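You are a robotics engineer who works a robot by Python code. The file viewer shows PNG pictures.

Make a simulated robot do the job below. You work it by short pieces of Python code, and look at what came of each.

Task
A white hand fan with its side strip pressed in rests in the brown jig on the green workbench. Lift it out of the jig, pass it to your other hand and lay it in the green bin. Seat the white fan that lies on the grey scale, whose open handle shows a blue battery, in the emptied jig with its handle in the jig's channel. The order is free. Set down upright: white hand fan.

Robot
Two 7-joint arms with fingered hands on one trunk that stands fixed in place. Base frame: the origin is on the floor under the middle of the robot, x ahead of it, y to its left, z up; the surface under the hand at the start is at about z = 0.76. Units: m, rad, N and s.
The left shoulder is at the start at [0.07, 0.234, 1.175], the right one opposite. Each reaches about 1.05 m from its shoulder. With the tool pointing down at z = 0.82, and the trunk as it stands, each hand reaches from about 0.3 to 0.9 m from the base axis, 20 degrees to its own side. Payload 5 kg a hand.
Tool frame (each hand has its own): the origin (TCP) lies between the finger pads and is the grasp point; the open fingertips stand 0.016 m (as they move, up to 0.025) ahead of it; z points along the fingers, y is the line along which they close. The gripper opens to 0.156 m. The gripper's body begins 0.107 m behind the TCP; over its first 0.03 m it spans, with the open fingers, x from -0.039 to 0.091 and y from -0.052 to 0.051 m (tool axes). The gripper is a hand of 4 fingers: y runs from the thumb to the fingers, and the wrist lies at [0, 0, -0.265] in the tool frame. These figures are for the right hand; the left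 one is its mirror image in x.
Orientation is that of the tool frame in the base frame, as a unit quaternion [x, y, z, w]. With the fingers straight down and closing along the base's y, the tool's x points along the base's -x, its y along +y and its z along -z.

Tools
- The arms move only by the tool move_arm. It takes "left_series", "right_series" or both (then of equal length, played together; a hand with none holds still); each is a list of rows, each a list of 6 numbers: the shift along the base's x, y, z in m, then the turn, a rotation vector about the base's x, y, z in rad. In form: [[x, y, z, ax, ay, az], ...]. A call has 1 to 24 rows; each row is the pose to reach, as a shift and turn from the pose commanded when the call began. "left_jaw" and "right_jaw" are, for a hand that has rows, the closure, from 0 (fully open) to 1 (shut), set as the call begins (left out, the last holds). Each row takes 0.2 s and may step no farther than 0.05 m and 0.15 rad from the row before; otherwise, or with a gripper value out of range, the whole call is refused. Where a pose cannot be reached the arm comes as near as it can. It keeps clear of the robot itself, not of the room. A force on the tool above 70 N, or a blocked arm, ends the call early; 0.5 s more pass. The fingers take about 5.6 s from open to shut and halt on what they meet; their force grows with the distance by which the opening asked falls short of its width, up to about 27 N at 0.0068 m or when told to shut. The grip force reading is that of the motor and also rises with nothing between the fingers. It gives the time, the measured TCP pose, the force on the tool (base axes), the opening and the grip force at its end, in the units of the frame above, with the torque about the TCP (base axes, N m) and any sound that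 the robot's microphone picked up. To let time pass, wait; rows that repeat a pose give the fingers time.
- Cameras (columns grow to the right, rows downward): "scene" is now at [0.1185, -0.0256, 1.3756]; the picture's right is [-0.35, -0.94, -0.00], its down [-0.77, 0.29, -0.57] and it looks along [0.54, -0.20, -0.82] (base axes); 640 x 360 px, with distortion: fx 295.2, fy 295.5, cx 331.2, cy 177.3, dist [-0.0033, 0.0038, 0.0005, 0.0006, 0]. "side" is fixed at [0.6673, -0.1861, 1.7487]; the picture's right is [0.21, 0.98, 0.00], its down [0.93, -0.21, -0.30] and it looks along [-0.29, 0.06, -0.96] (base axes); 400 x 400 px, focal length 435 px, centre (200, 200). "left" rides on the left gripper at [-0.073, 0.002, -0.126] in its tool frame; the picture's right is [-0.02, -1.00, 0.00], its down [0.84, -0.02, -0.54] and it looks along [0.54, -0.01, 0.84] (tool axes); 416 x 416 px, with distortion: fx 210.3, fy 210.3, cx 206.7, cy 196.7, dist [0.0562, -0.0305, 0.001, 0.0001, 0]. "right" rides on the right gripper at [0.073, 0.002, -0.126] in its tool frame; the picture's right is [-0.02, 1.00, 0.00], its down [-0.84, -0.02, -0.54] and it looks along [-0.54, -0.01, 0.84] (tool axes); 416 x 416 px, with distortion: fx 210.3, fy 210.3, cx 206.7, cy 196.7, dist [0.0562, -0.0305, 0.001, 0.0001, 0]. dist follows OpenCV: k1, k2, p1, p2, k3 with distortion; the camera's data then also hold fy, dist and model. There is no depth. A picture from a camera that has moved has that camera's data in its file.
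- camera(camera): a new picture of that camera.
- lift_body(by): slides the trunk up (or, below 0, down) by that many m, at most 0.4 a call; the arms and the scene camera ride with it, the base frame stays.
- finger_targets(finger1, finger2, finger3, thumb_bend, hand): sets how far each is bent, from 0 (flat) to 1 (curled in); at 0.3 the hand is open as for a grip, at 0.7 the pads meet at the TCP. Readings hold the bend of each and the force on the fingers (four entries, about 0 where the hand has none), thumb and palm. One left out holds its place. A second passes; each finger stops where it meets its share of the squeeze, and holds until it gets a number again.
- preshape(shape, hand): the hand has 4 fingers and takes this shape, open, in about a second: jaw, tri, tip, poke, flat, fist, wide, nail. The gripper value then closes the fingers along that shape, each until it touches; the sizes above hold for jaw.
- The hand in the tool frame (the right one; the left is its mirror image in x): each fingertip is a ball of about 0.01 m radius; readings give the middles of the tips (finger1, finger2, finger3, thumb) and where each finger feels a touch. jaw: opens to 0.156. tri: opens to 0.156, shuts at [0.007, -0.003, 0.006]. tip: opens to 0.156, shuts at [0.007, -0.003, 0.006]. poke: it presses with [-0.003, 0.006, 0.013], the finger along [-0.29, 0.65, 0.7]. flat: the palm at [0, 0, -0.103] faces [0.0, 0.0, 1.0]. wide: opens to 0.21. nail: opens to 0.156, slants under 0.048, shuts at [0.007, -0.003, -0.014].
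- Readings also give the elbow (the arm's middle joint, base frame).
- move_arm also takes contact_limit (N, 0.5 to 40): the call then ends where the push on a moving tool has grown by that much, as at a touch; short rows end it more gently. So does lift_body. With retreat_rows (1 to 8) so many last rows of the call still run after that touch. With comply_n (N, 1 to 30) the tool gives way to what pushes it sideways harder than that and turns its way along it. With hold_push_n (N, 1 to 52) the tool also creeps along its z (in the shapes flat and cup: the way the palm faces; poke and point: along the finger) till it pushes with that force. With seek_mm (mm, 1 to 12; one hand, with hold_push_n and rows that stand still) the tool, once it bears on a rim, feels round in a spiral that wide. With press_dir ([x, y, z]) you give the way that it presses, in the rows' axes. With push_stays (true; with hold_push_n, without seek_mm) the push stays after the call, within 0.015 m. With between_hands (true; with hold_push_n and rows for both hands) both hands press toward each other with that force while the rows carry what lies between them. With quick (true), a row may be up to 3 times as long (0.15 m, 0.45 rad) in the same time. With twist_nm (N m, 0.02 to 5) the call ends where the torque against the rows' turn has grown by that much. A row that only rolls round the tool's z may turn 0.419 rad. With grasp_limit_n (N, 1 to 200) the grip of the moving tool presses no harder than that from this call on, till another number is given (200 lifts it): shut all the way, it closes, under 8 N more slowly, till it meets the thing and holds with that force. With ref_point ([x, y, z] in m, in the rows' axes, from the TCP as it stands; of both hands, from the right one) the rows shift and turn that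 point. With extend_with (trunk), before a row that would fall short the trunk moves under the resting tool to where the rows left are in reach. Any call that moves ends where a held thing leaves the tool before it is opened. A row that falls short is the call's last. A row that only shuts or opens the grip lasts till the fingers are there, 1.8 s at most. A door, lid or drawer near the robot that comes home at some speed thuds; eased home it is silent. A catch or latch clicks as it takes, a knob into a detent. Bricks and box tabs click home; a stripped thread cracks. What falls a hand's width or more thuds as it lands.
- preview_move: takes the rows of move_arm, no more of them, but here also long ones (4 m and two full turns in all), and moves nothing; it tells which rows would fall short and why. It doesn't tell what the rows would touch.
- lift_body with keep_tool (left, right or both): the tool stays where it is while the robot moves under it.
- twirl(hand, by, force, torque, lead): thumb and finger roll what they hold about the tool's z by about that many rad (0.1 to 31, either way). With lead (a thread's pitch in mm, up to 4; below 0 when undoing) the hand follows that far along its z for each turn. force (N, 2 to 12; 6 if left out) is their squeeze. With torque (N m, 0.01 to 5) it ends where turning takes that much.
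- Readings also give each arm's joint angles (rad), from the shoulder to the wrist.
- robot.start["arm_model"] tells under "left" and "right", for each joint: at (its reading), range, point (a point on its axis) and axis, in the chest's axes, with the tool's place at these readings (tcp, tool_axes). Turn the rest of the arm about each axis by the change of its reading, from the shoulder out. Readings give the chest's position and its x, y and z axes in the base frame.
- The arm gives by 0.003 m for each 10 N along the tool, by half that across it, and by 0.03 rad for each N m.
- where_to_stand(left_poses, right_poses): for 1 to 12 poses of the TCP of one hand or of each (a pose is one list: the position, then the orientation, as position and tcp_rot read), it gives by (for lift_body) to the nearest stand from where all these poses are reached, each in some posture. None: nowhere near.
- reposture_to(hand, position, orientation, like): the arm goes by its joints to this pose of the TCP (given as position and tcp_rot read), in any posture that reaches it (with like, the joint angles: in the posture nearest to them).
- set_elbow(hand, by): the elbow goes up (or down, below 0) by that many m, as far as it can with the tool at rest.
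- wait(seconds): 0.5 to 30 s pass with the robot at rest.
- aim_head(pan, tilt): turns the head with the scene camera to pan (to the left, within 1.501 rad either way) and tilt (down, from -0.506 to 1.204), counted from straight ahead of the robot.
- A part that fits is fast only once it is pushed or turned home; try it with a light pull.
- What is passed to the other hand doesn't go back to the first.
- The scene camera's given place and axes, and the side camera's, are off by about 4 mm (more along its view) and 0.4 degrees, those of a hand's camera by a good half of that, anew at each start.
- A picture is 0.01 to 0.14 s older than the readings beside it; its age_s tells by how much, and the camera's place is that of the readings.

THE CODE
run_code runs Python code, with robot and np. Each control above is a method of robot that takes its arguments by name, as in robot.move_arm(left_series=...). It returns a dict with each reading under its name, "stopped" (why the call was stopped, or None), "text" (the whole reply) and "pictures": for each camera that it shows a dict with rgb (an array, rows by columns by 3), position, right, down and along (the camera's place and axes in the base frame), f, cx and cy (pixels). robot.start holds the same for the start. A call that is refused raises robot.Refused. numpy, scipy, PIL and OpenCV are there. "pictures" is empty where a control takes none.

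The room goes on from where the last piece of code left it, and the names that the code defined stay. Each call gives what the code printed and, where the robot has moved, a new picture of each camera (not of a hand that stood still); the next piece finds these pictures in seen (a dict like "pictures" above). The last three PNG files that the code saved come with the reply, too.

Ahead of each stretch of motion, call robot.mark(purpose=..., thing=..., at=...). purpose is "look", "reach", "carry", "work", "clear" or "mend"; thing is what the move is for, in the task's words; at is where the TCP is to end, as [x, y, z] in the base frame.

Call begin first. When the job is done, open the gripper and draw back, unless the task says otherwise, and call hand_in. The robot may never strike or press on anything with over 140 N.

Request:
begin()

```text
The code runs in /workdir/runs/start0.
t: 0.0
left_position: [0.6143, 0.0662, 0.979]
left_tcp_rot: [0.0, 1.0, 0.0, -0.001]
left_wrist_force: [-0.9, -0.3, 0.1]
left_ft_torque: [0.01, -0.04, 0.0]
left_width: 0.1559
left_grasp_force: 0.0
left_shape: jaw
left_bend: [0.3, 0.3, 0.3, 0.3]
left_finger forces: [0.1, 0.0, 0.0, 0.0, 0.1, 0.0]
left_fingertips: [[-0.022, 0.0887, 0.0061], [0.0215, 0.0878, 0.0059], [0.0218, -0.0881, 0.0058], [-0.0221, -0.0881, 0.0061]]
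left_joint angles: [1.368, 0.571, -1.145, 1.504, -1.77, 1.869, -0.702]
left_elbow: [0.3792, 0.3986, 1.1261]
right_position: [0.6008, -0.4326, 0.9538]
right_tcp_rot: [0.0, 1.0, 0.0, 0.0]
right_wrist_force: [-0.4, 0.4, 0.5]
right_ft_torque: [-0.01, -0.03, -0.02]
right_width: 0.156
right_grasp_force: 0.0
right_shape: jaw
right_bend: [0.3, 0.3, 0.3, 0.3]
right_finger forces: [0.1, 0.0, 0.0, 0.0, 0.0, 0.0]
right_fingertips: [[0.0225, 0.0867, 0.0064], [-0.0227, 0.0866, 0.0059], [-0.0223, -0.0874, 0.0064], [0.022, -0.0876, 0.0063]]
right_joint angles: [0.894, 1.154, -0.599, 1.527, -1.857, 1.887, 1.768]
right_elbow: [0.2085, -0.5454, 1.096]
trunk travel left (down, up): [-0.561, 0.379]
chest position: [0.0002, -0.0006, 1.1754]
chest axes: [[1.0, 0.0002, -0.0002], [-0.0002, 1.0, 0.0001], [0.0002, -0.0001, 1.0]]
head pan, tilt: [-0.356, 0.96]
at 0 s; pictures: scene, right, left, side
```

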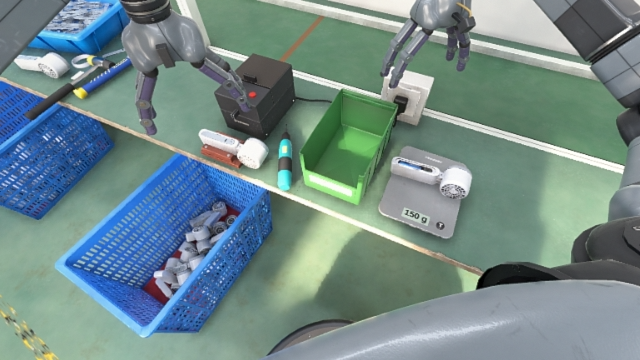

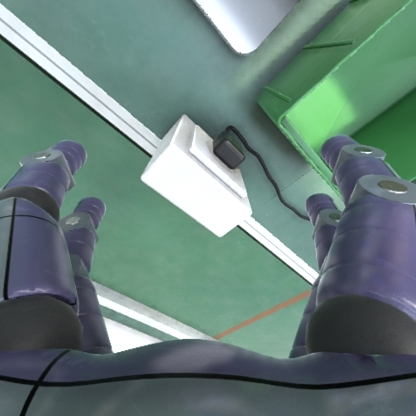

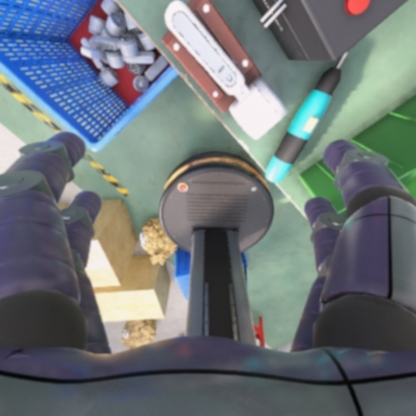

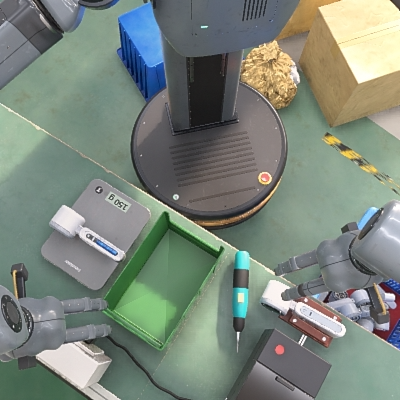

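```python
from PIL import Image
import cv2
S=robot.start
print(S.keys())
P=S['pictures']
for k,v in P.items():
    print(k,{a:(b if a!='rgb' else b.shape) for a,b in v.items()})
def crop(p,box,s,name):
    im=Image.fromarray(p['rgb']).crop(box)
    im=im.resize((im.width*s,im.height*s),Image.BICUBIC); im.save(name)
crop(P['scene'],(180,90,320,200),7,'a.png')
crop(P['scene'],(360,130,500,250),7,'b.png')
crop(P['left'],(140,0,340,170),5,'c.png')
print(S['arm_model'])
```

```text
dict_keys(['stopped', 'text', 't', 'left_position', 'left_tcp_rot', 'left_wrist_force', 'left_ft_torque', 'left_width', 'left_grasp_force', 'left_shape', 'left_bend', 'left_finger forces', 'left_fingertips', 'left_joint angles', 'left_elbow', 'right_position', 'right_tcp_rot', 'right_wrist_force', 'right_ft_torque', 'right_width', 'right_grasp_force', 'right_shape', 'right_bend', 'right_finger forces', 'right_fingertips', 'right_joint angles', 'right_elbow', 'trunk travel left (down, up)', 'chest position', 'chest axes', 'head pan, tilt', 'pictures', 'arm_model'])
scene {'position': array([ 0.1185, -0.0256,  1.3756]), 'right': array([-3.492e-01, -9.370e-01, -1.000e-04]), 'down': array([-0.7678,  0.2862, -0.5732]), 'along': array([ 0.5371, -0.2001, -0.8194]), 'f': 295.2, 'cx': 331.2, 'cy': 177.3, 'fy': 295.5, 'dist': array([-0.0033,  0.0038,  0.0005,  0.0006,  0.    ]), 'model': 'radial', 'age_s': 0.089, 'rgb': (360, 640, 3)}
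right {'position': array([ 0.5279, -0.4306,  1.0788]), 'right': array([2.560e-02, 9.997e-01, 4.000e-04]), 'down': array([ 0.8386, -0.0216,  0.5444]), 'along': array([ 0.5442, -0.0136, -0.8388]), 'f': 210.3, 'cx': 206.7, 'cy': 196.7, 'fy': 210.3, 'dist': array([ 0.0562, -0.0305,  0.001 ,  0.0001,  0.    ]), 'model': 'radial', 'age_s': 0.109, 'rgb': (416, 416, 3)}
left {'position': array([0.6856, 0.0667, 1.1037]), 'right': array([ 2.560e-02, -9.997e-01, -4.000e-04]), 'down': array([-0.8381, -0.0218,  0.545 ]), 'along': array([-0.5448, -0.0136, -0.8384]), 'f': 210.3, 'cx': 206.7, 'cy': 196.7, 'fy': 210.3, 'dist': array([ 0.0562, -0.0305,  0.001 ,  0.0001,  0.    ]), 'model': 'radial', 'age_s': 0.098, 'rgb': (416, 416, 3)}
side {'position': array([ 0.6673, -0.1861,  1.7487]), 'right': array([0.2148, 0.9767, 0.    ]), 'down': array([ 0.933 , -0.2052, -0.2957]), 'along': array([-0.2888,  0.0635, -0.9553]), 'f': 435.0, 'cx': 200.0, 'cy': 200.0, 'age_s': 0.105, 'rgb': (400, 400, 3)}
{'left': {'at': [1.36764, 0.5702, -1.14511, 1.50517, -1.77029, 1.86872, -0.70232], 'range': [[-1.15192, 2.96706], [-0.40143, 2.56563], [-2.56563, 2.56563], [0.03491, 2.51327], [-2.86234, 2.86234], [-2.00713, 2.00713], [-3.00197, 3.00197]], 'point': [[0.0698, 0.1572, 0.0001], [0.0698, 0.2338, 0.0001], [0.1567, 0.2907, -0.0178], [0.3781, 0.3983, -0.0496], [0.4874, 0.3189, -0.0161], [0.6131, 0.0655, 0.0683], [0.6131, 0.0655, 0.0133]], 'axis': [[0.0, -1.0, 0.0001], [0.2016, 0.0001, 0.9795], [-0.8245, -0.5398, 0.1698], [0.0347, -0.3477, -0.9369], [-0.6177, 0.7295, -0.2936], [0.7632, 0.6462, -0.0001], [0.0, 0.0001, 1.0]], 'slides': [False, False, False, False, False, False, False], 'tcp': [0.6131, 0.0654, -0.1963], 'tool_axes': [[-1.0, -0.0002, 0.0], [-0.0002, 1.0, -0.0001], [0.0, -0.0001, -1.0]]}, 'right':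 {'at': [0.89343, 1.15419, -0.59778, 1.52629, -1.85633, 1.88583, 1.76837], 'range': [[-1.15192, 2.96706], [-0.40143, 2.56563], [-2.56563, 2.56563], [0.03491, 2.51327], [-2.86234, 2.86234], [-2.00713, 2.00713], [-3.00197, 3.00197]], 'point': [[0.0698, -0.1568, 0.0001], [0.0698, -0.2334, 0.0001], [0.103, -0.3298, -0.0266], [0.2108, -0.5473, -0.0784], [0.3458, -0.5524, -0.0452], [0.6004, -0.4321, 0.0439], [0.6004, -0.4322, -0.0111]], 'axis': [[0.0, -1.0, 0.0001], [-0.6266, -0.0001, -0.7793], [0.3153, -0.9145, -0.2534], [-0.2364, -0.3343, 0.9123], [0.9322, 0.1869, 0.3101], [-0.1965, 0.9805, -0.0003], [0.0003, -0.0003, -1.0]], 'slides': [False, False, False, False, False, False, False], 'tcp': [0.6005, -0.4322, -0.2208], 'tool_axes': [[-1.0, -0.0002, -0.0003], [-0.0002, 1.0, -0.0003], [0.0003, -0.0003, -1.0]]}}
at 0 s; pictures: a.png, b.png, c.png
```

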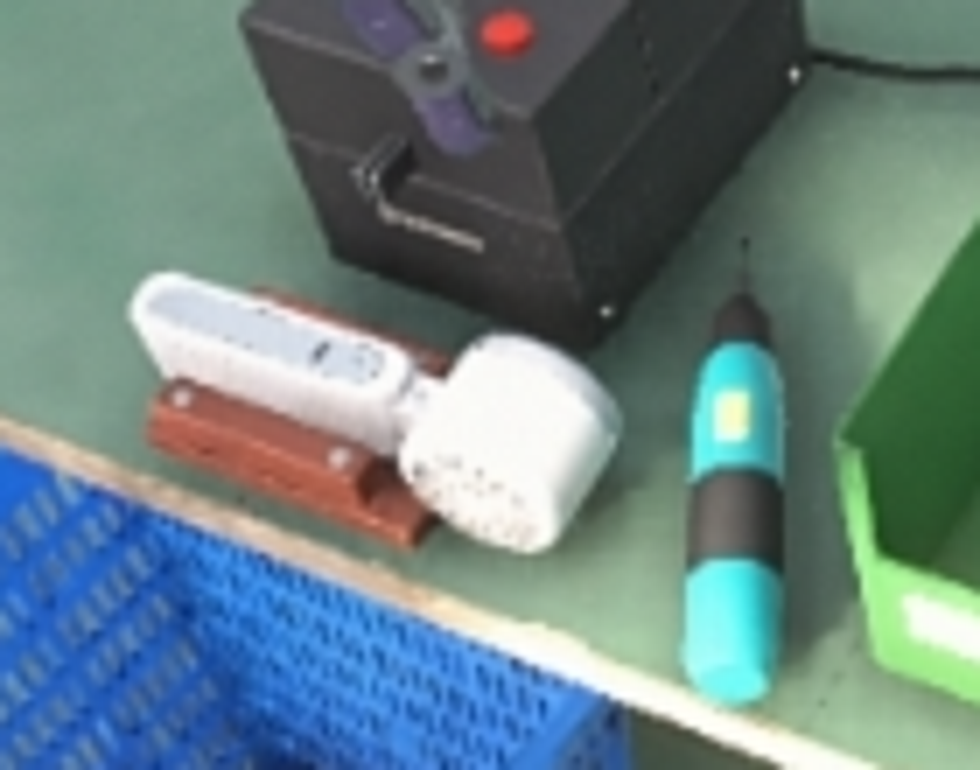

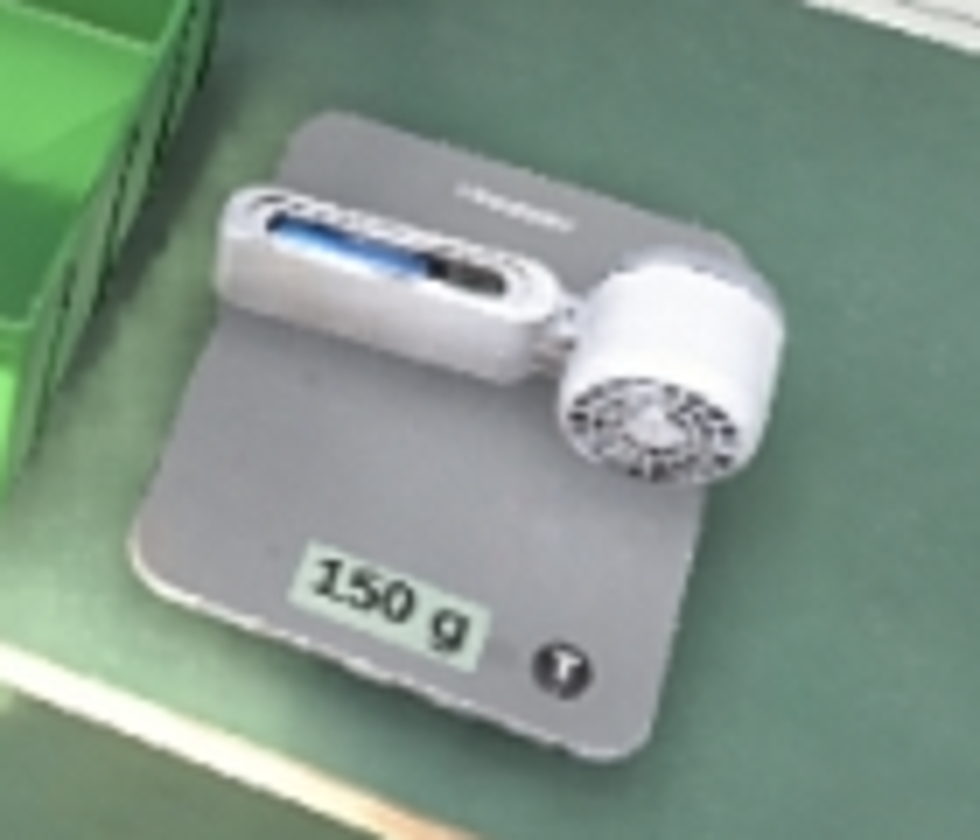

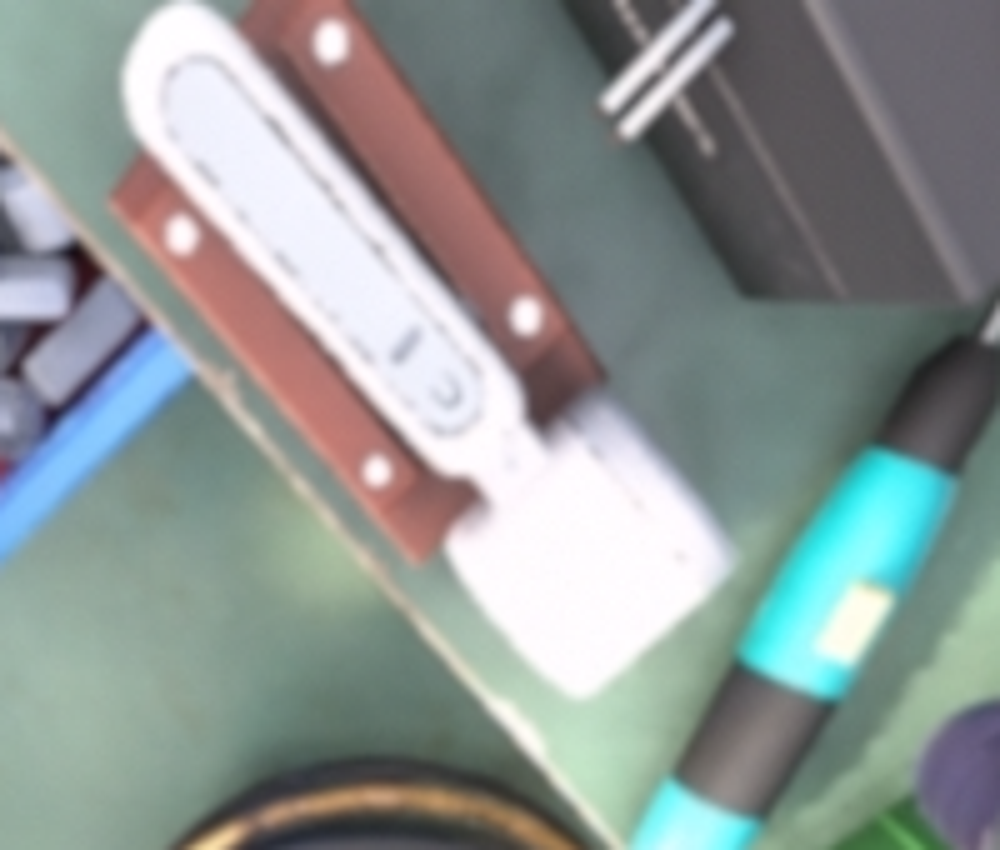

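```python
crop(P['side'],(245,260,365,370),8,'a.png')
crop(P['side'],(30,170,160,300),7,'b.png')
crop(P['side'],(95,195,260,365),6,'c.png')
```

```text
at 0 s; pictures: a.png, b.png, c.png
```

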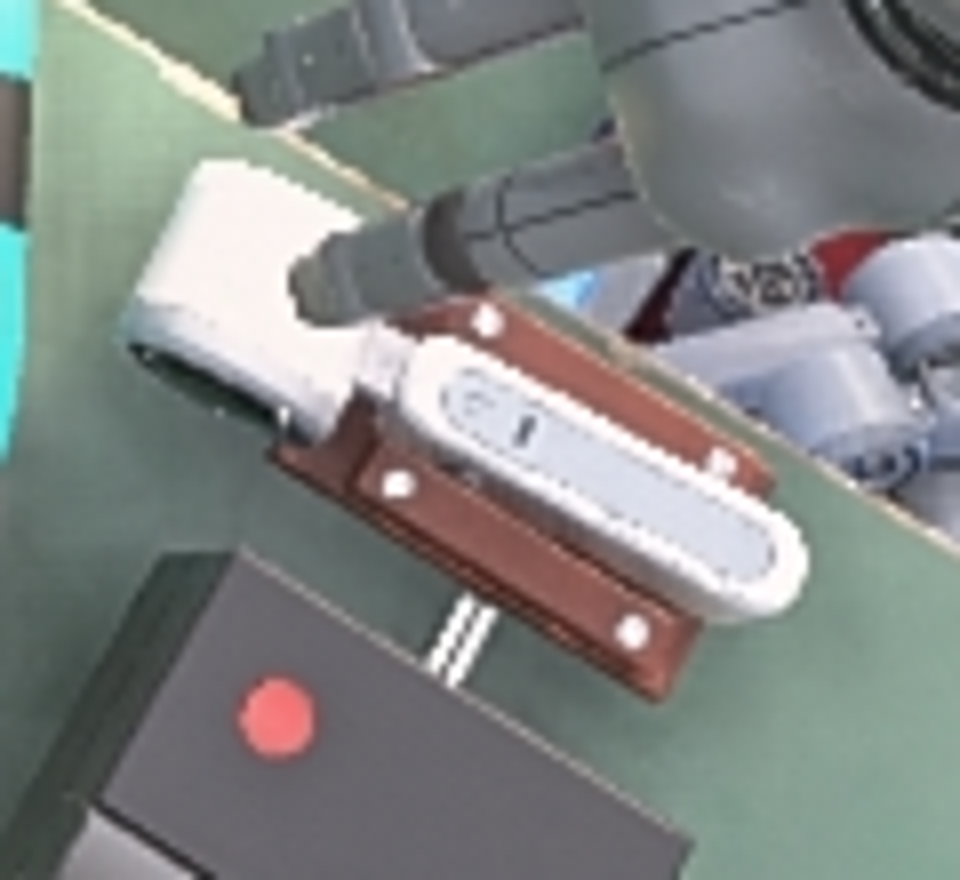

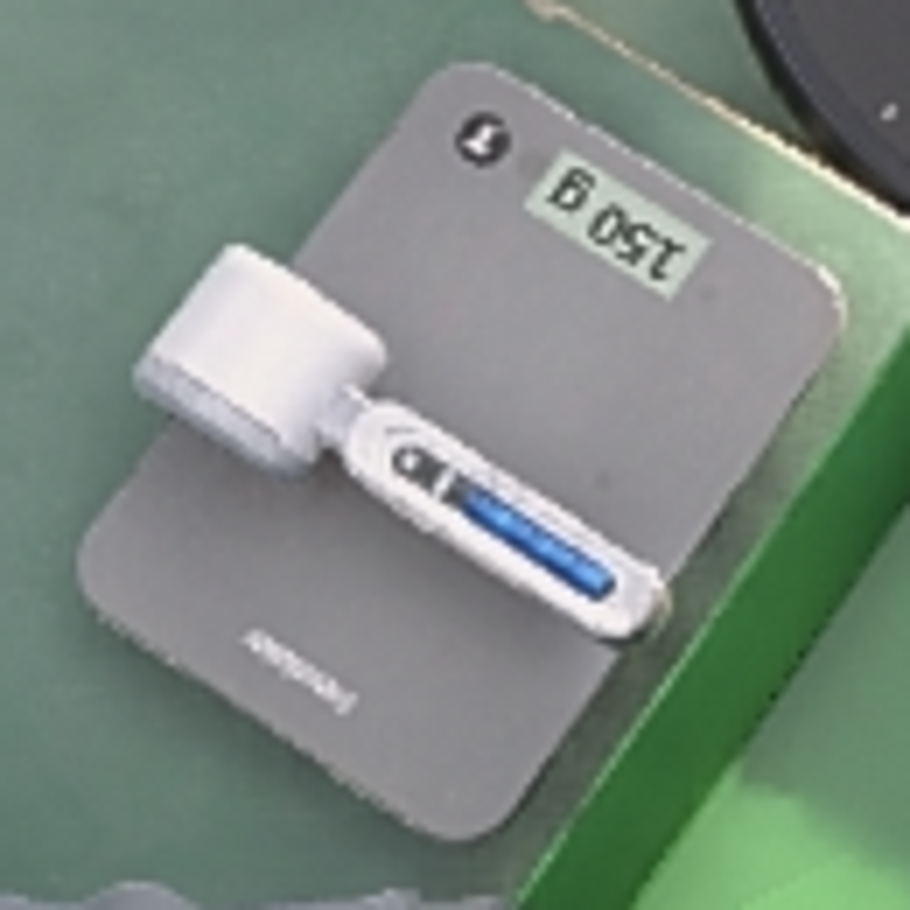

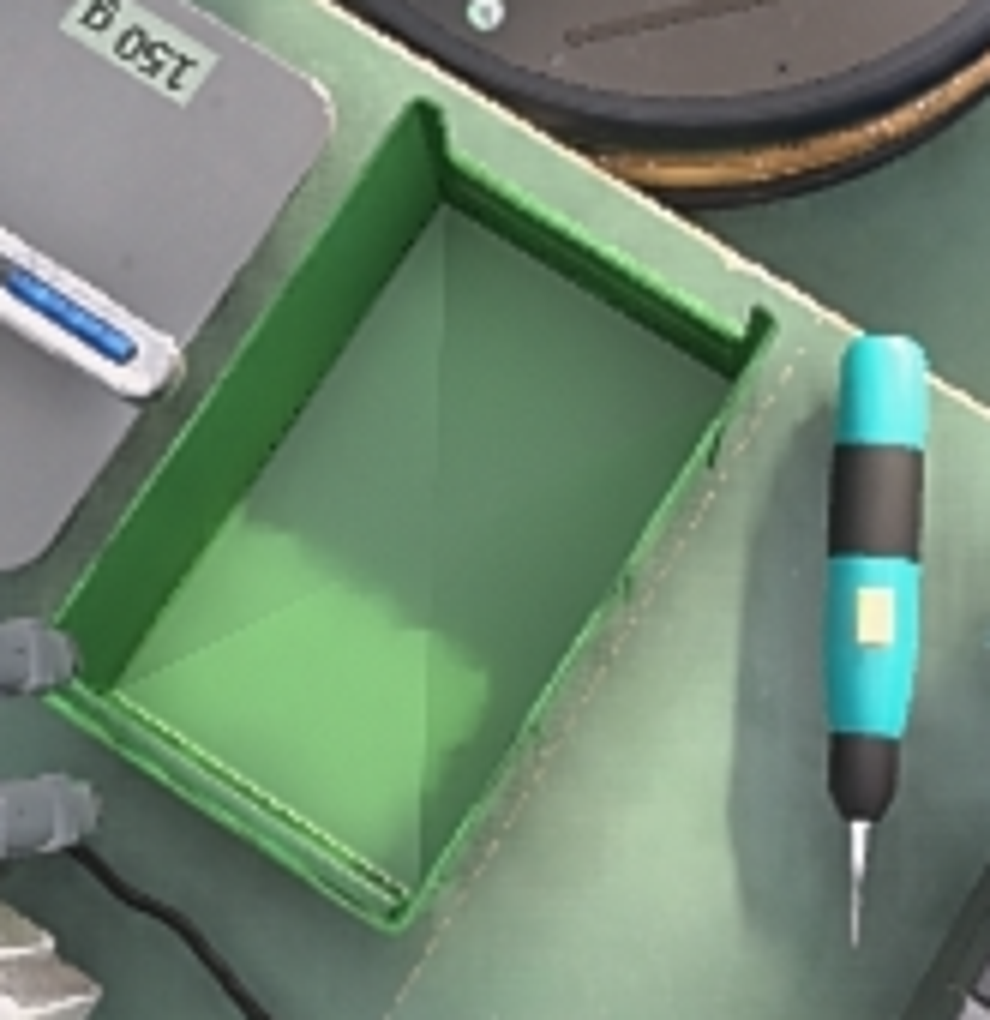

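```python
np.set_printoptions(precision=4,suppress=True,linewidth=150)
from scipy.spatial.transform import Rotation as Rot
def ray(p,uv):
    K=np.array([[p['f'],0,p['cx']],[0,p.get('fy',p['f']),p['cy']],[0,0,1]])
    d=p.get('dist',np.zeros(5))
    n=cv2.undistortPointsIter(np.array([[uv]],float),K,np.array(d,float),None,None,(3,50,1e-9))[0,0]
    v=n[0]*p['right']+n[1]*p['down']+p['along']
    return np.array(p['position']),v/np.linalg.norm(v)
def proj(p,X):
    X=np.atleast_2d(np.array(X,float))-p['position']
    c=np.stack([X@p['right'],X@p['down'],X@p['along']],1)
    K=np.array([[p['f'],0,p['cx']],[0,p.get('fy',p['f']),p['cy']],[0,0,1]])
    return cv2.projectPoints(c,np.zeros(3),np.zeros(3),K,np.array(p.get('dist',np.zeros(5)),float))[0][:,0]
def tri(*obs):
    A=np.zeros((3,3));b=np.zeros(3);R=[]
    for p,uv in obs:
        o,v=ray(p,uv);M=np.eye(3)-np.outer(v,v);A+=M;b+=M@o;R.append((o,M))
    X=np.linalg.solve(A,b)
    return X,np.array([np.linalg.norm(M@(X-o)) for o,M in R])
def onz(p,uv,z):
    o,v=ray(p,uv);return o+v*(z-o[2])/v[2]
def C(cam,x0,y0,s,PP=None):
    p=(PP or P)[cam]
    return lambda u,v:(p,(x0+u/s,y0+v/s))
sa=C('scene',180,90,7);sb=C('scene',360,130,7);lc=C('left',140,0,5)
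da=C('side',245,260,8);db=C('side',30,170,7);dc=C('side',95,195,6)
pts={
'screw near tail':(sa(181,397),lc(181,235),da(720,463)),
'screw near head':(sa(340,458),lc(376,470),da(487,320)),
'screw far tail':(lc(331,42),da(632,631)),
'screw far head':(lc(526,315),da(397,483)),
'mark':(sa(321,352),lc(405,346),da(526,430)),
'btn':(sa(366,359),lc(446,395),da(479,404)),
'strip tail':(sa(148,298),lc(177,68),da(772,566)),
'red':(sa(507,33),da(277,717)),
'T':(sb(562,670),db(483,139)),
'lcd1':(sb(310,543),db(672,299)),
'lcd2':(sb(490,610),db(526,205)),
'lcd3':(sb(474,671),db(561,149)),
'bat tail':(sb(272,228),db(609,587)),
'bat head':(sb(428,268),db(466,503)),
'text':(sb(515,205),db(300,670)),
}
for k,o in pts.items(): print(k,*tri(*o))
crop(P['scene'],(285,75,425,215),7,'a.png')
crop(P['scene'],(200,40,320,150),7,'b.png')
```

```text
screw near tail [0.6953 0.1008 0.802 ] [0.001  0.0016 0.0024]
screw near head [0.6475 0.0522 0.7997] [0.0011 0.0027 0.0027]
screw far tail [0.732  0.0687 0.7811] [0.0001 0.0001]
screw far head [0.6818 0.0179 0.7837] [0.0005 0.0005]
mark [0.6762 0.0477 0.8244] [0.0012 0.0029 0.0023]
btn [0.6672 0.0362 0.8244] [0.0036 0.0044 0.0008]
strip tail [0.7212 0.0986 0.8279] [0.0028 0.0006 0.0028]
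red [ 0.7246 -0.0478  0.9028] [0.0009 0.0009]
T [ 0.3011 -0.3475  0.7858] [0.0006 0.0006]
lcd1 [ 0.3689 -0.2955  0.7852] [0.0009 0.0009]
lcd2 [ 0.327  -0.3371  0.7862] [0.0007 0.0007]
lcd3 [ 0.3103 -0.3222  0.7855] [0. 0.]
bat tail [ 0.4664 -0.3257  0.8207] [0.001 0.001]
bat head [ 0.4315 -0.3645  0.8237] [0.0013 0.0013]
text [ 0.4647 -0.4298  0.7894] [0.0011 0.0011]
at 0 s; pictures: a.png, b.png
```

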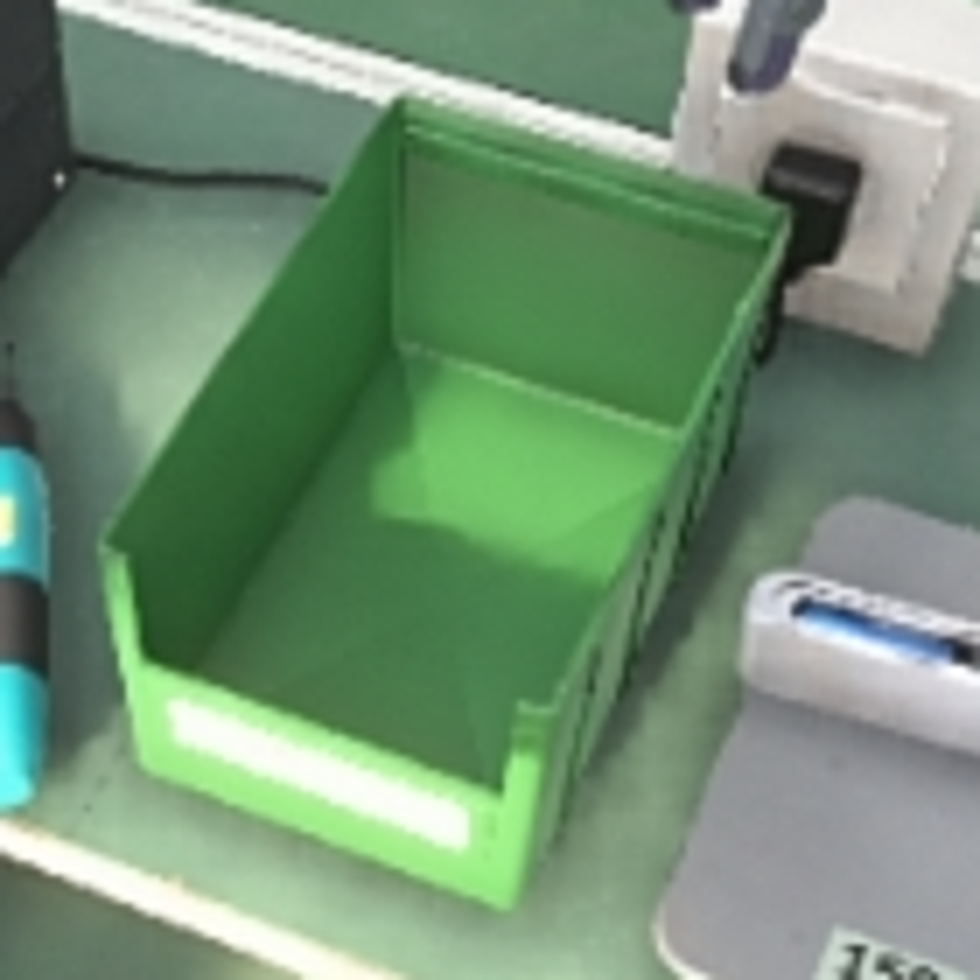

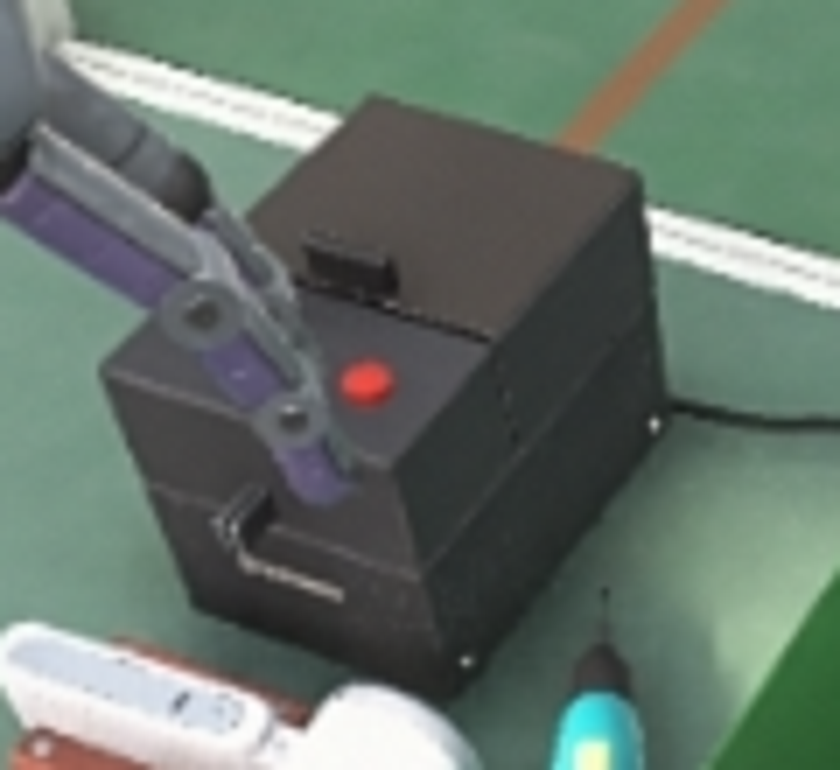

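```python
sc=C('scene',285,75,7);sd=C('scene',200,40,7)
pts2={
'bin far left top':(sc(402,97),dc(398,930)),
'bin far right top':(sc(792,207),dc(38,695)),
'bin near left top':(sc(103,545),dc(776,320)),
'bin near right top':(sc(552,716),dc(418,97)),
'bin floor far left':(sc(400,345),dc(415,890)),
'bin floor far right':(sc(678,433),dc(115,690)),
'bin lip left':(sc(142,660),dc(745,335)),
'bin lip right':(sc(503,793),dc(452,152)),
'box top near right':(sd(393,470),da(237,550),lc(975,298)),
'box top near left':(sd(103,372),da(692,843)),
'box bottom near right':(sd(452,700),lc(745,297)),
'rail tip':(sd(226,527),da(480,600),lc(615,120)),
'driver tip':(sd(605,590),dc(855,945)),
}
for k,o in pts2.items(): print(k,*tri(*o))
```

```text
bin far left top [ 0.6781 -0.2631  0.8949] [0.0011 0.0011]
bin far right top [ 0.582  -0.3657  0.8908] [0.005 0.005]
bin near left top [ 0.5174 -0.1033  0.8928] [0.0003 0.0003]
bin near right top [ 0.4149 -0.2055  0.8887] [0.0006 0.0006]
bin floor far left [ 0.6683 -0.2636  0.7804] [0.0003 0.0003]
bin floor far right [ 0.5806 -0.3499  0.786 ] [0.0058 0.0058]
bin lip left [ 0.511  -0.1098  0.8394] [0.0005 0.0005]
bin lip right [ 0.4235 -0.1982  0.8395] [0.0002 0.0002]
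box top near right [ 0.6877 -0.0445  0.8912] [0.0034 0.0016 0.0042]
box top near left [0.7718 0.0386 0.8962] [0.0006 0.0006]
box bottom near right [ 0.687  -0.042   0.7779] [0.0036 0.0036]
rail tip [0.7119 0.015  0.8648] [0.0021 0.0022 0.0035]
driver tip [ 0.7192 -0.1164  0.7842] [0.0007 0.0007]
at 0 s; pictures: none, as the robot has not moved
```

```python
from PIL import ImageDraw
def pose(r,h): return np.array(r[h+'_position']),Rot.from_quat(r[h+'_tcp_rot'])
def tips(r,h):
    p,R=pose(r,h);return p+R.apply(np.array(r[h+'_fingertips']))
def view(p,box,s,name,pts=None,lines=None,gamma=1):
    a=p['rgb']
    if gamma!=1: a=(255*(a/255.)**gamma).astype(np.uint8)
    im=Image.fromarray(a).crop(box)
    im=im.resize((int(im.width*s),int(im.height*s)),Image.BICUBIC);d=ImageDraw.Draw(im)
    if pts is not None:
        for u,v in (proj(p,pts)-box[:2])*s: d.ellipse((u-3,v-3,u+3,v+3),fill='red')
    for L in (lines or []):
        q=(proj(p,L)-box[:2])*s; d.line([tuple(x) for x in q],fill=(255,0,255),width=1)
    if name: im.save(name)
    return im
def avgpic(cam,n=6):
    ps=[robot.camera(camera=cam)['pictures'][cam] for i in range(n)]
    p=dict(ps[0]);p['rgb']=np.mean([q['rgb'] for q in ps],0).round().astype(np.uint8);return p
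T=np.vstack([tips(S,'left'),tips(S,'right')])
view(P['scene'],(100,0,280,150),6,'a.png',T)
view(P['scene'],(360,0,500,110),7,'b.png',T)
i1=view(P['side'],(260,200,400,340),5,None,T);i2=view(P['side'],(0,250,140,390),5,None,T)
im=Image.new('RGB',(1400,700));im.paste(i1,(0,0));im.paste(i2,(700,0));im.save('c.png')
```

```text
at 0 s; pictures: a.png, b.png, c.png
```

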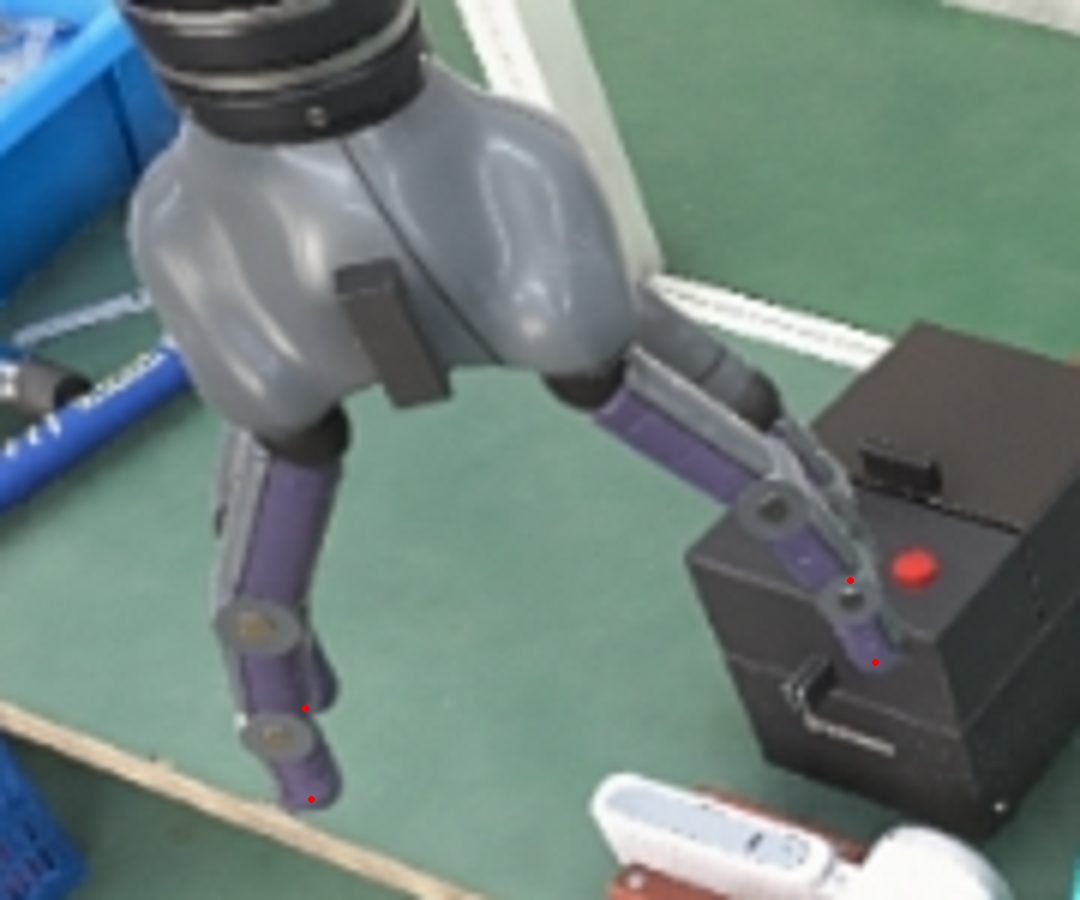

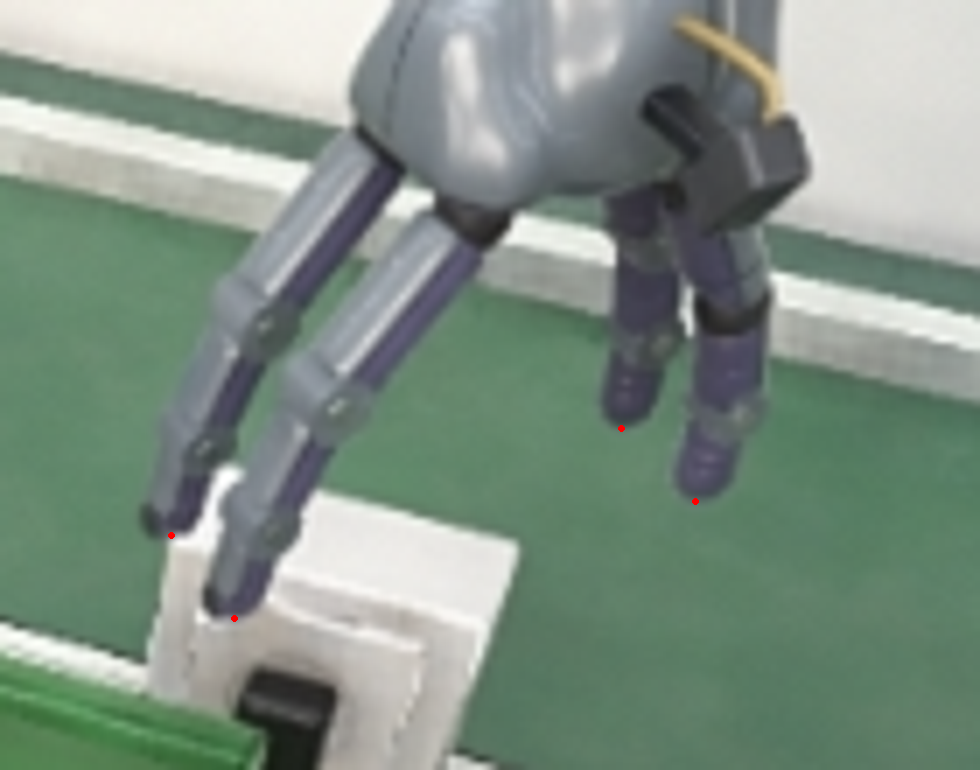

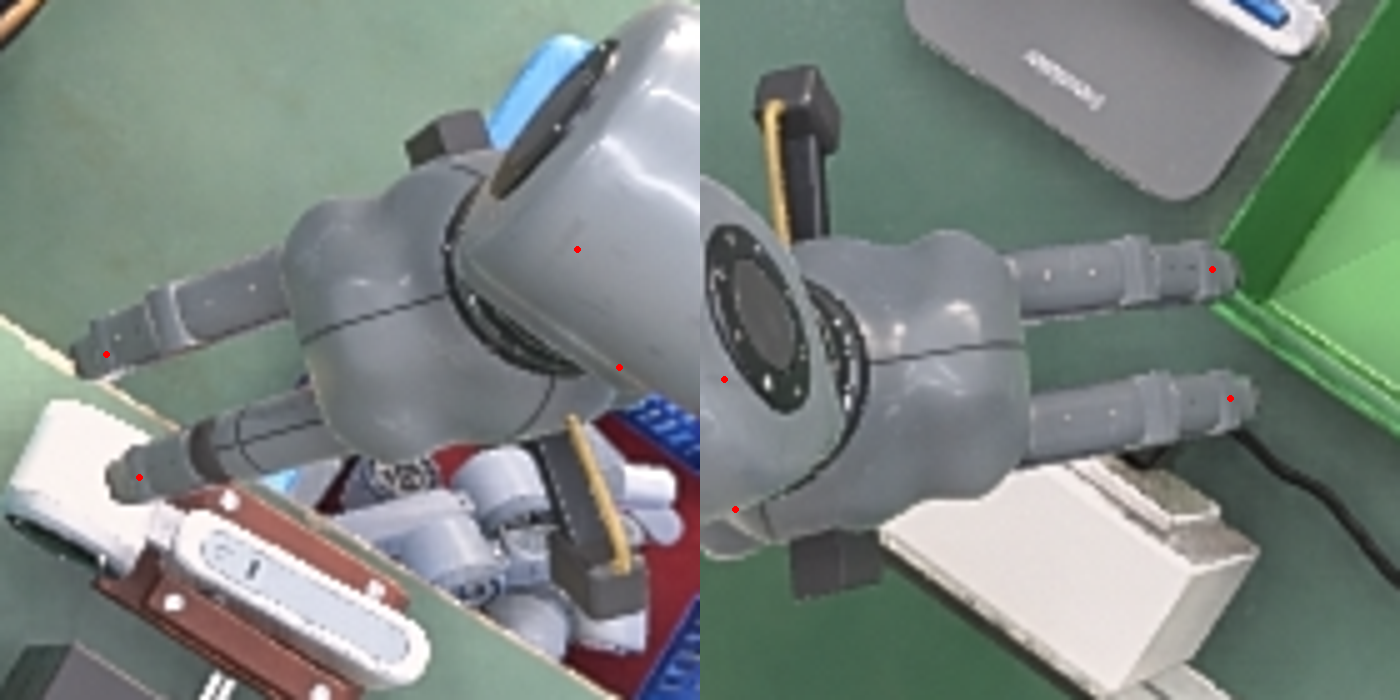

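```python
from scipy.optimize import least_squares
def adj(p,d):
    # correction in the camera's own frame
    q=dict(p);A=np.stack([p['right'],p['down'],p['along']],1)
    q['position']=np.array(p['position'])+A@d[:3]
    B=A@Rot.from_rotvec(d[3:]).as_matrix()
    q['right'],q['down'],q['along']=B.T
    return q
cams=['scene','side','left','right']
def nm(p):
    for k in cams:
        if p is P[k]: return k
    return p['name']
print(proj(P['scene'],T))
s1=C('scene',100,0,6);s2=C('scene',360,0,7);d1=C('side',260,200,5);d2=C('side',-140,250,5)
known=[]
for o in [s1(313,782),s1(312,688),s1(872,645),s2(703,470),s2(630,402),s2(240,588),s2(175,510),d1(101,351),d1(135,475),d2(1213,268),d2(1230,397)]:
    i=np.argmin(np.linalg.norm(proj(o[0],T)-o[1],axis=1));known.append((T[i],o))
allp={**pts,**pts2}
for k in ['bin far right top','bin floor far right','box bottom near right']: allp.pop(k)
def BA(allp,known,extra=None):
    keys=list(allp)
    x0=np.concatenate([np.zeros(24)]+[tri(*allp[k])[0] for k in keys])
    sig=np.concatenate([[.003,.003,.005,.005,.005,.005]]*2+[[.0018,.0018,.003,.003,.003,.003]]*2)
    def res(x):
        D=dict(zip(cams,x[:24].reshape(4,6)));X=dict(zip(keys,x[24:].reshape(-1,3)));r=[x[:24]/sig]
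        for k in keys:
            for p,uv in allp[k]: r.append((proj(adj(p,D[nm(p)]),X[k])[0]-uv)/0.5)
        for Xk,(p,uv) in known: r.append((proj(adj(p,D[nm(p)]),Xk)[0]-uv)/0.8)
        if extra: r.append(extra(X))
        return np.concatenate(r)
    s=least_squares(res,x0,loss='soft_l1',x_scale=0.003)
    return dict(zip(cams,s.x[:24].reshape(4,6))),dict(zip(keys,s.x[24:].reshape(-1,3))),s
def same(X,ks,s): 
    z=np.array([X[k][2] for k in ks]);return (z-z.mean())/s
def extra(X):
    return np.concatenate([same(X,[k for k in X if k.startswith('screw')],.0003),same(X,['T','lcd1','lcd2','lcd3','text'],.0005),same(X,['bin far left top','bin near left top','bin near right top'],.001),same(X,['box top near right','box top near left'],.001)])
D,X,s=BA(allp,known,extra)
print(s.cost,D)
U=np.array([1,1,0])/2**.5;V=np.array([1,-1,0])/2**.5;Z=np.array([0,0,1.])
for k in X: print(k,X[k],'uv',X[k]@U,X[k]@V)
# finger joints (left hand, near side)
pl,Rl=pose(S,'left')
for n,o in dict(base=s1(295,440),k1=s1(255,626),k2=s1(277,736),tb=s1(583,378),tk1=s1(773,510),tk2=s1(850,600)).items():
    oo,v=ray(adj(o[0],D['scene']),o[1]);oo=Rl.inv().apply(oo-pl);v=Rl.inv().apply(v)
    xx=0.022 if n in('base','tb') else 0.034
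    print(n,oo+v*(xx-oo[0])/v[0])
```

```text
[[150.992  118.0253]
 [151.8947 133.2206]
 [245.8389 110.4178]
 [241.7723  96.7913]
 [393.4567  88.402 ]
 [384.5349  76.4292]
 [448.7609  61.1982]
 [459.4172  71.5827]]
14.916491310929898 {'scene': array([-0.0007,  0.0011,  0.0016, -0.0088, -0.0006,  0.0012]), 'side': array([-0.001 ,  0.0002, -0.005 ,  0.001 ,  0.0028,  0.001 ]), 'left': array([-0.0005, -0.0005, -0.0029,  0.0009,  0.0001, -0.0008]), 'right': array([-0., -0., -0.,  0., -0.,  0.])}
screw near tail [0.6975 0.1047 0.7899] uv 0.5672462796480423 0.4191104175433959
screw near head [0.6481 0.0549 0.7899] uv 0.4971034925099324 0.41943201266773406
screw far tail [0.7332 0.0691 0.7899] uv 0.5673656177994421 0.4695895160215448
screw far head [0.6836 0.019  0.7899] uv 0.49682116789226843 0.46990892924953703
mark [0.6773 0.0504 0.8145] uv 0.5145561700193744 0.4433317061197444
btn [0.6679 0.0397 0.8157] uv 0.5003606199613875 0.4441755102948837
strip tail [0.7244 0.1013 0.816 ] uv 0.5839010571553896 0.4406101893783318
red [ 0.7269 -0.0451  0.8917] uv 0.4820602912577417 0.5459045316484994
T [ 0.2973 -0.3472  0.7774] uv -0.03524632336586327 0.45571677213189754
lcd1 [ 0.3658 -0.2946  0.7773] uv 0.05035861772680786 0.4669167913529706
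lcd2 [ 0.3235 -0.3368  0.7774] uv -0.00941111819004839 0.4668759447233939
lcd3 [ 0.3067 -0.3215  0.7774] uv -0.010516779633534208 0.44420250540302575
bat tail [ 0.4644 -0.3257  0.8107] uv 0.09801282665693474 0.5586822347652695
bat head [ 0.429  -0.3649  0.814 ] uv 0.04539129575237085 0.5613722478081138
text [ 0.4626 -0.4315  0.7774] uv 0.021997523084444 0.6321804585429761
bin far left top [ 0.6795 -0.2631  0.8831] uv 0.2944296052204911 0.6664753135833176
bin near left top [ 0.5164 -0.101   0.8834] uv 0.2937074210689686 0.4365959529577555
bin near right top [ 0.4124 -0.2039  0.8826] uv 0.14739107819479313 0.4357938013663092
bin floor far left [ 0.6692 -0.2637  0.767 ] uv 0.28669375993738433 0.6596484050259017
bin lip left [ 0.5097 -0.1075  0.8304] uv 0.284362462737683 0.436415538900261
bin lip right [ 0.4211 -0.1966  0.8314] uv 0.15871133068142926 0.43679520065103933
box top near right [ 0.6887 -0.0437  0.8846] uv 0.4560683618293334 0.5178925474565729
box top near left [0.7753 0.0428 0.8846] uv 0.5784482225286977 0.5179440864171717
rail tip [0.7143 0.0168 0.8555] uv 0.5169295386562115 0.4931972337014863
driver tip [ 0.7212 -0.1144  0.7707] uv 0.4290466194926464 0.5908754537362302
base [ 0.022   0.0391 -0.1045]
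k1 [ 0.034   0.0707 -0.061 ]
k2 [ 0.034   0.0834 -0.0233]
tb [ 0.022 -0.035 -0.105]
tk1 [ 0.034  -0.0715 -0.0604]
tk2 [ 0.034  -0.0846 -0.0228]
at 0 s; pictures: none, as the robot has not moved
```

```python
A0={k:adj(avgpic(k),D[k]) for k in cams}
def W(u,v,z): return u*U+v*V+z*Z
# fan frame: origin head centre, x toward the tail, z up, y = z cross x (toward robot when in the jig)
FM=dict(R=0.030,Rr=0.027,y0=-0.027,y1=0.027,x0=0.038,x1=0.150,w=0.029,h=0.038)
def fanlines(o,R,m=None):
    m=m or FM;t=np.linspace(0,2*np.pi,41);L=[]
    for y,r in((m['y0'],m['R']),(m['y1'],m['Rr'])): L.append(np.c_[r*np.cos(t),y+0*t,r*np.sin(t)])
    r=m['w']/2;a=np.linspace(-np.pi/2,np.pi/2,13)
    st=np.vstack([np.c_[m['x1']-r+r*np.cos(a),r*np.sin(a)],np.c_[m['x0']+r-r*np.cos(a),-r*np.sin(a)]]);st=np.vstack([st,st[:1]])
    for z in(-m['h']/2,m['h']/2): L.append(np.c_[st,z+0*st[:,0]])
    return [o+R.apply(l) for l in L]
def RF(yaw,pitch=0,roll=0): return Rot.from_euler('ZYX',[yaw,pitch,roll],degrees=True)
def row(ims,name):
    im=Image.new('RGB',(sum(i.width for i in ims),max(i.height for i in ims)));x=0
    for i in ims: im.paste(i,(x,0));x+=i.width
    im.save(name)
L1=fanlines(W(0.443,0.4445,0.794),RF(45));L2=fanlines(W(-0.032,0.562,0.8074),RF(47,4))
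row([view(A0['scene'],(190,115,280,185),8,None,lines=L1,gamma=2),view(A0['side'],(252,272,355,355),7,None,lines=L1,gamma=2)],'a.png')
view(A0['left'],(140,0,340,170),5,'b.png',lines=L1,gamma=2.5)
row([view(A0['scene'],(385,140,480,210),8,None,lines=L2,gamma=2),view(A0['side'],(40,195,135,275),8,None,lines=L2,gamma=2)],'c.png')
```

```text
at 0 s; pictures: a.png, b.png, c.png
```

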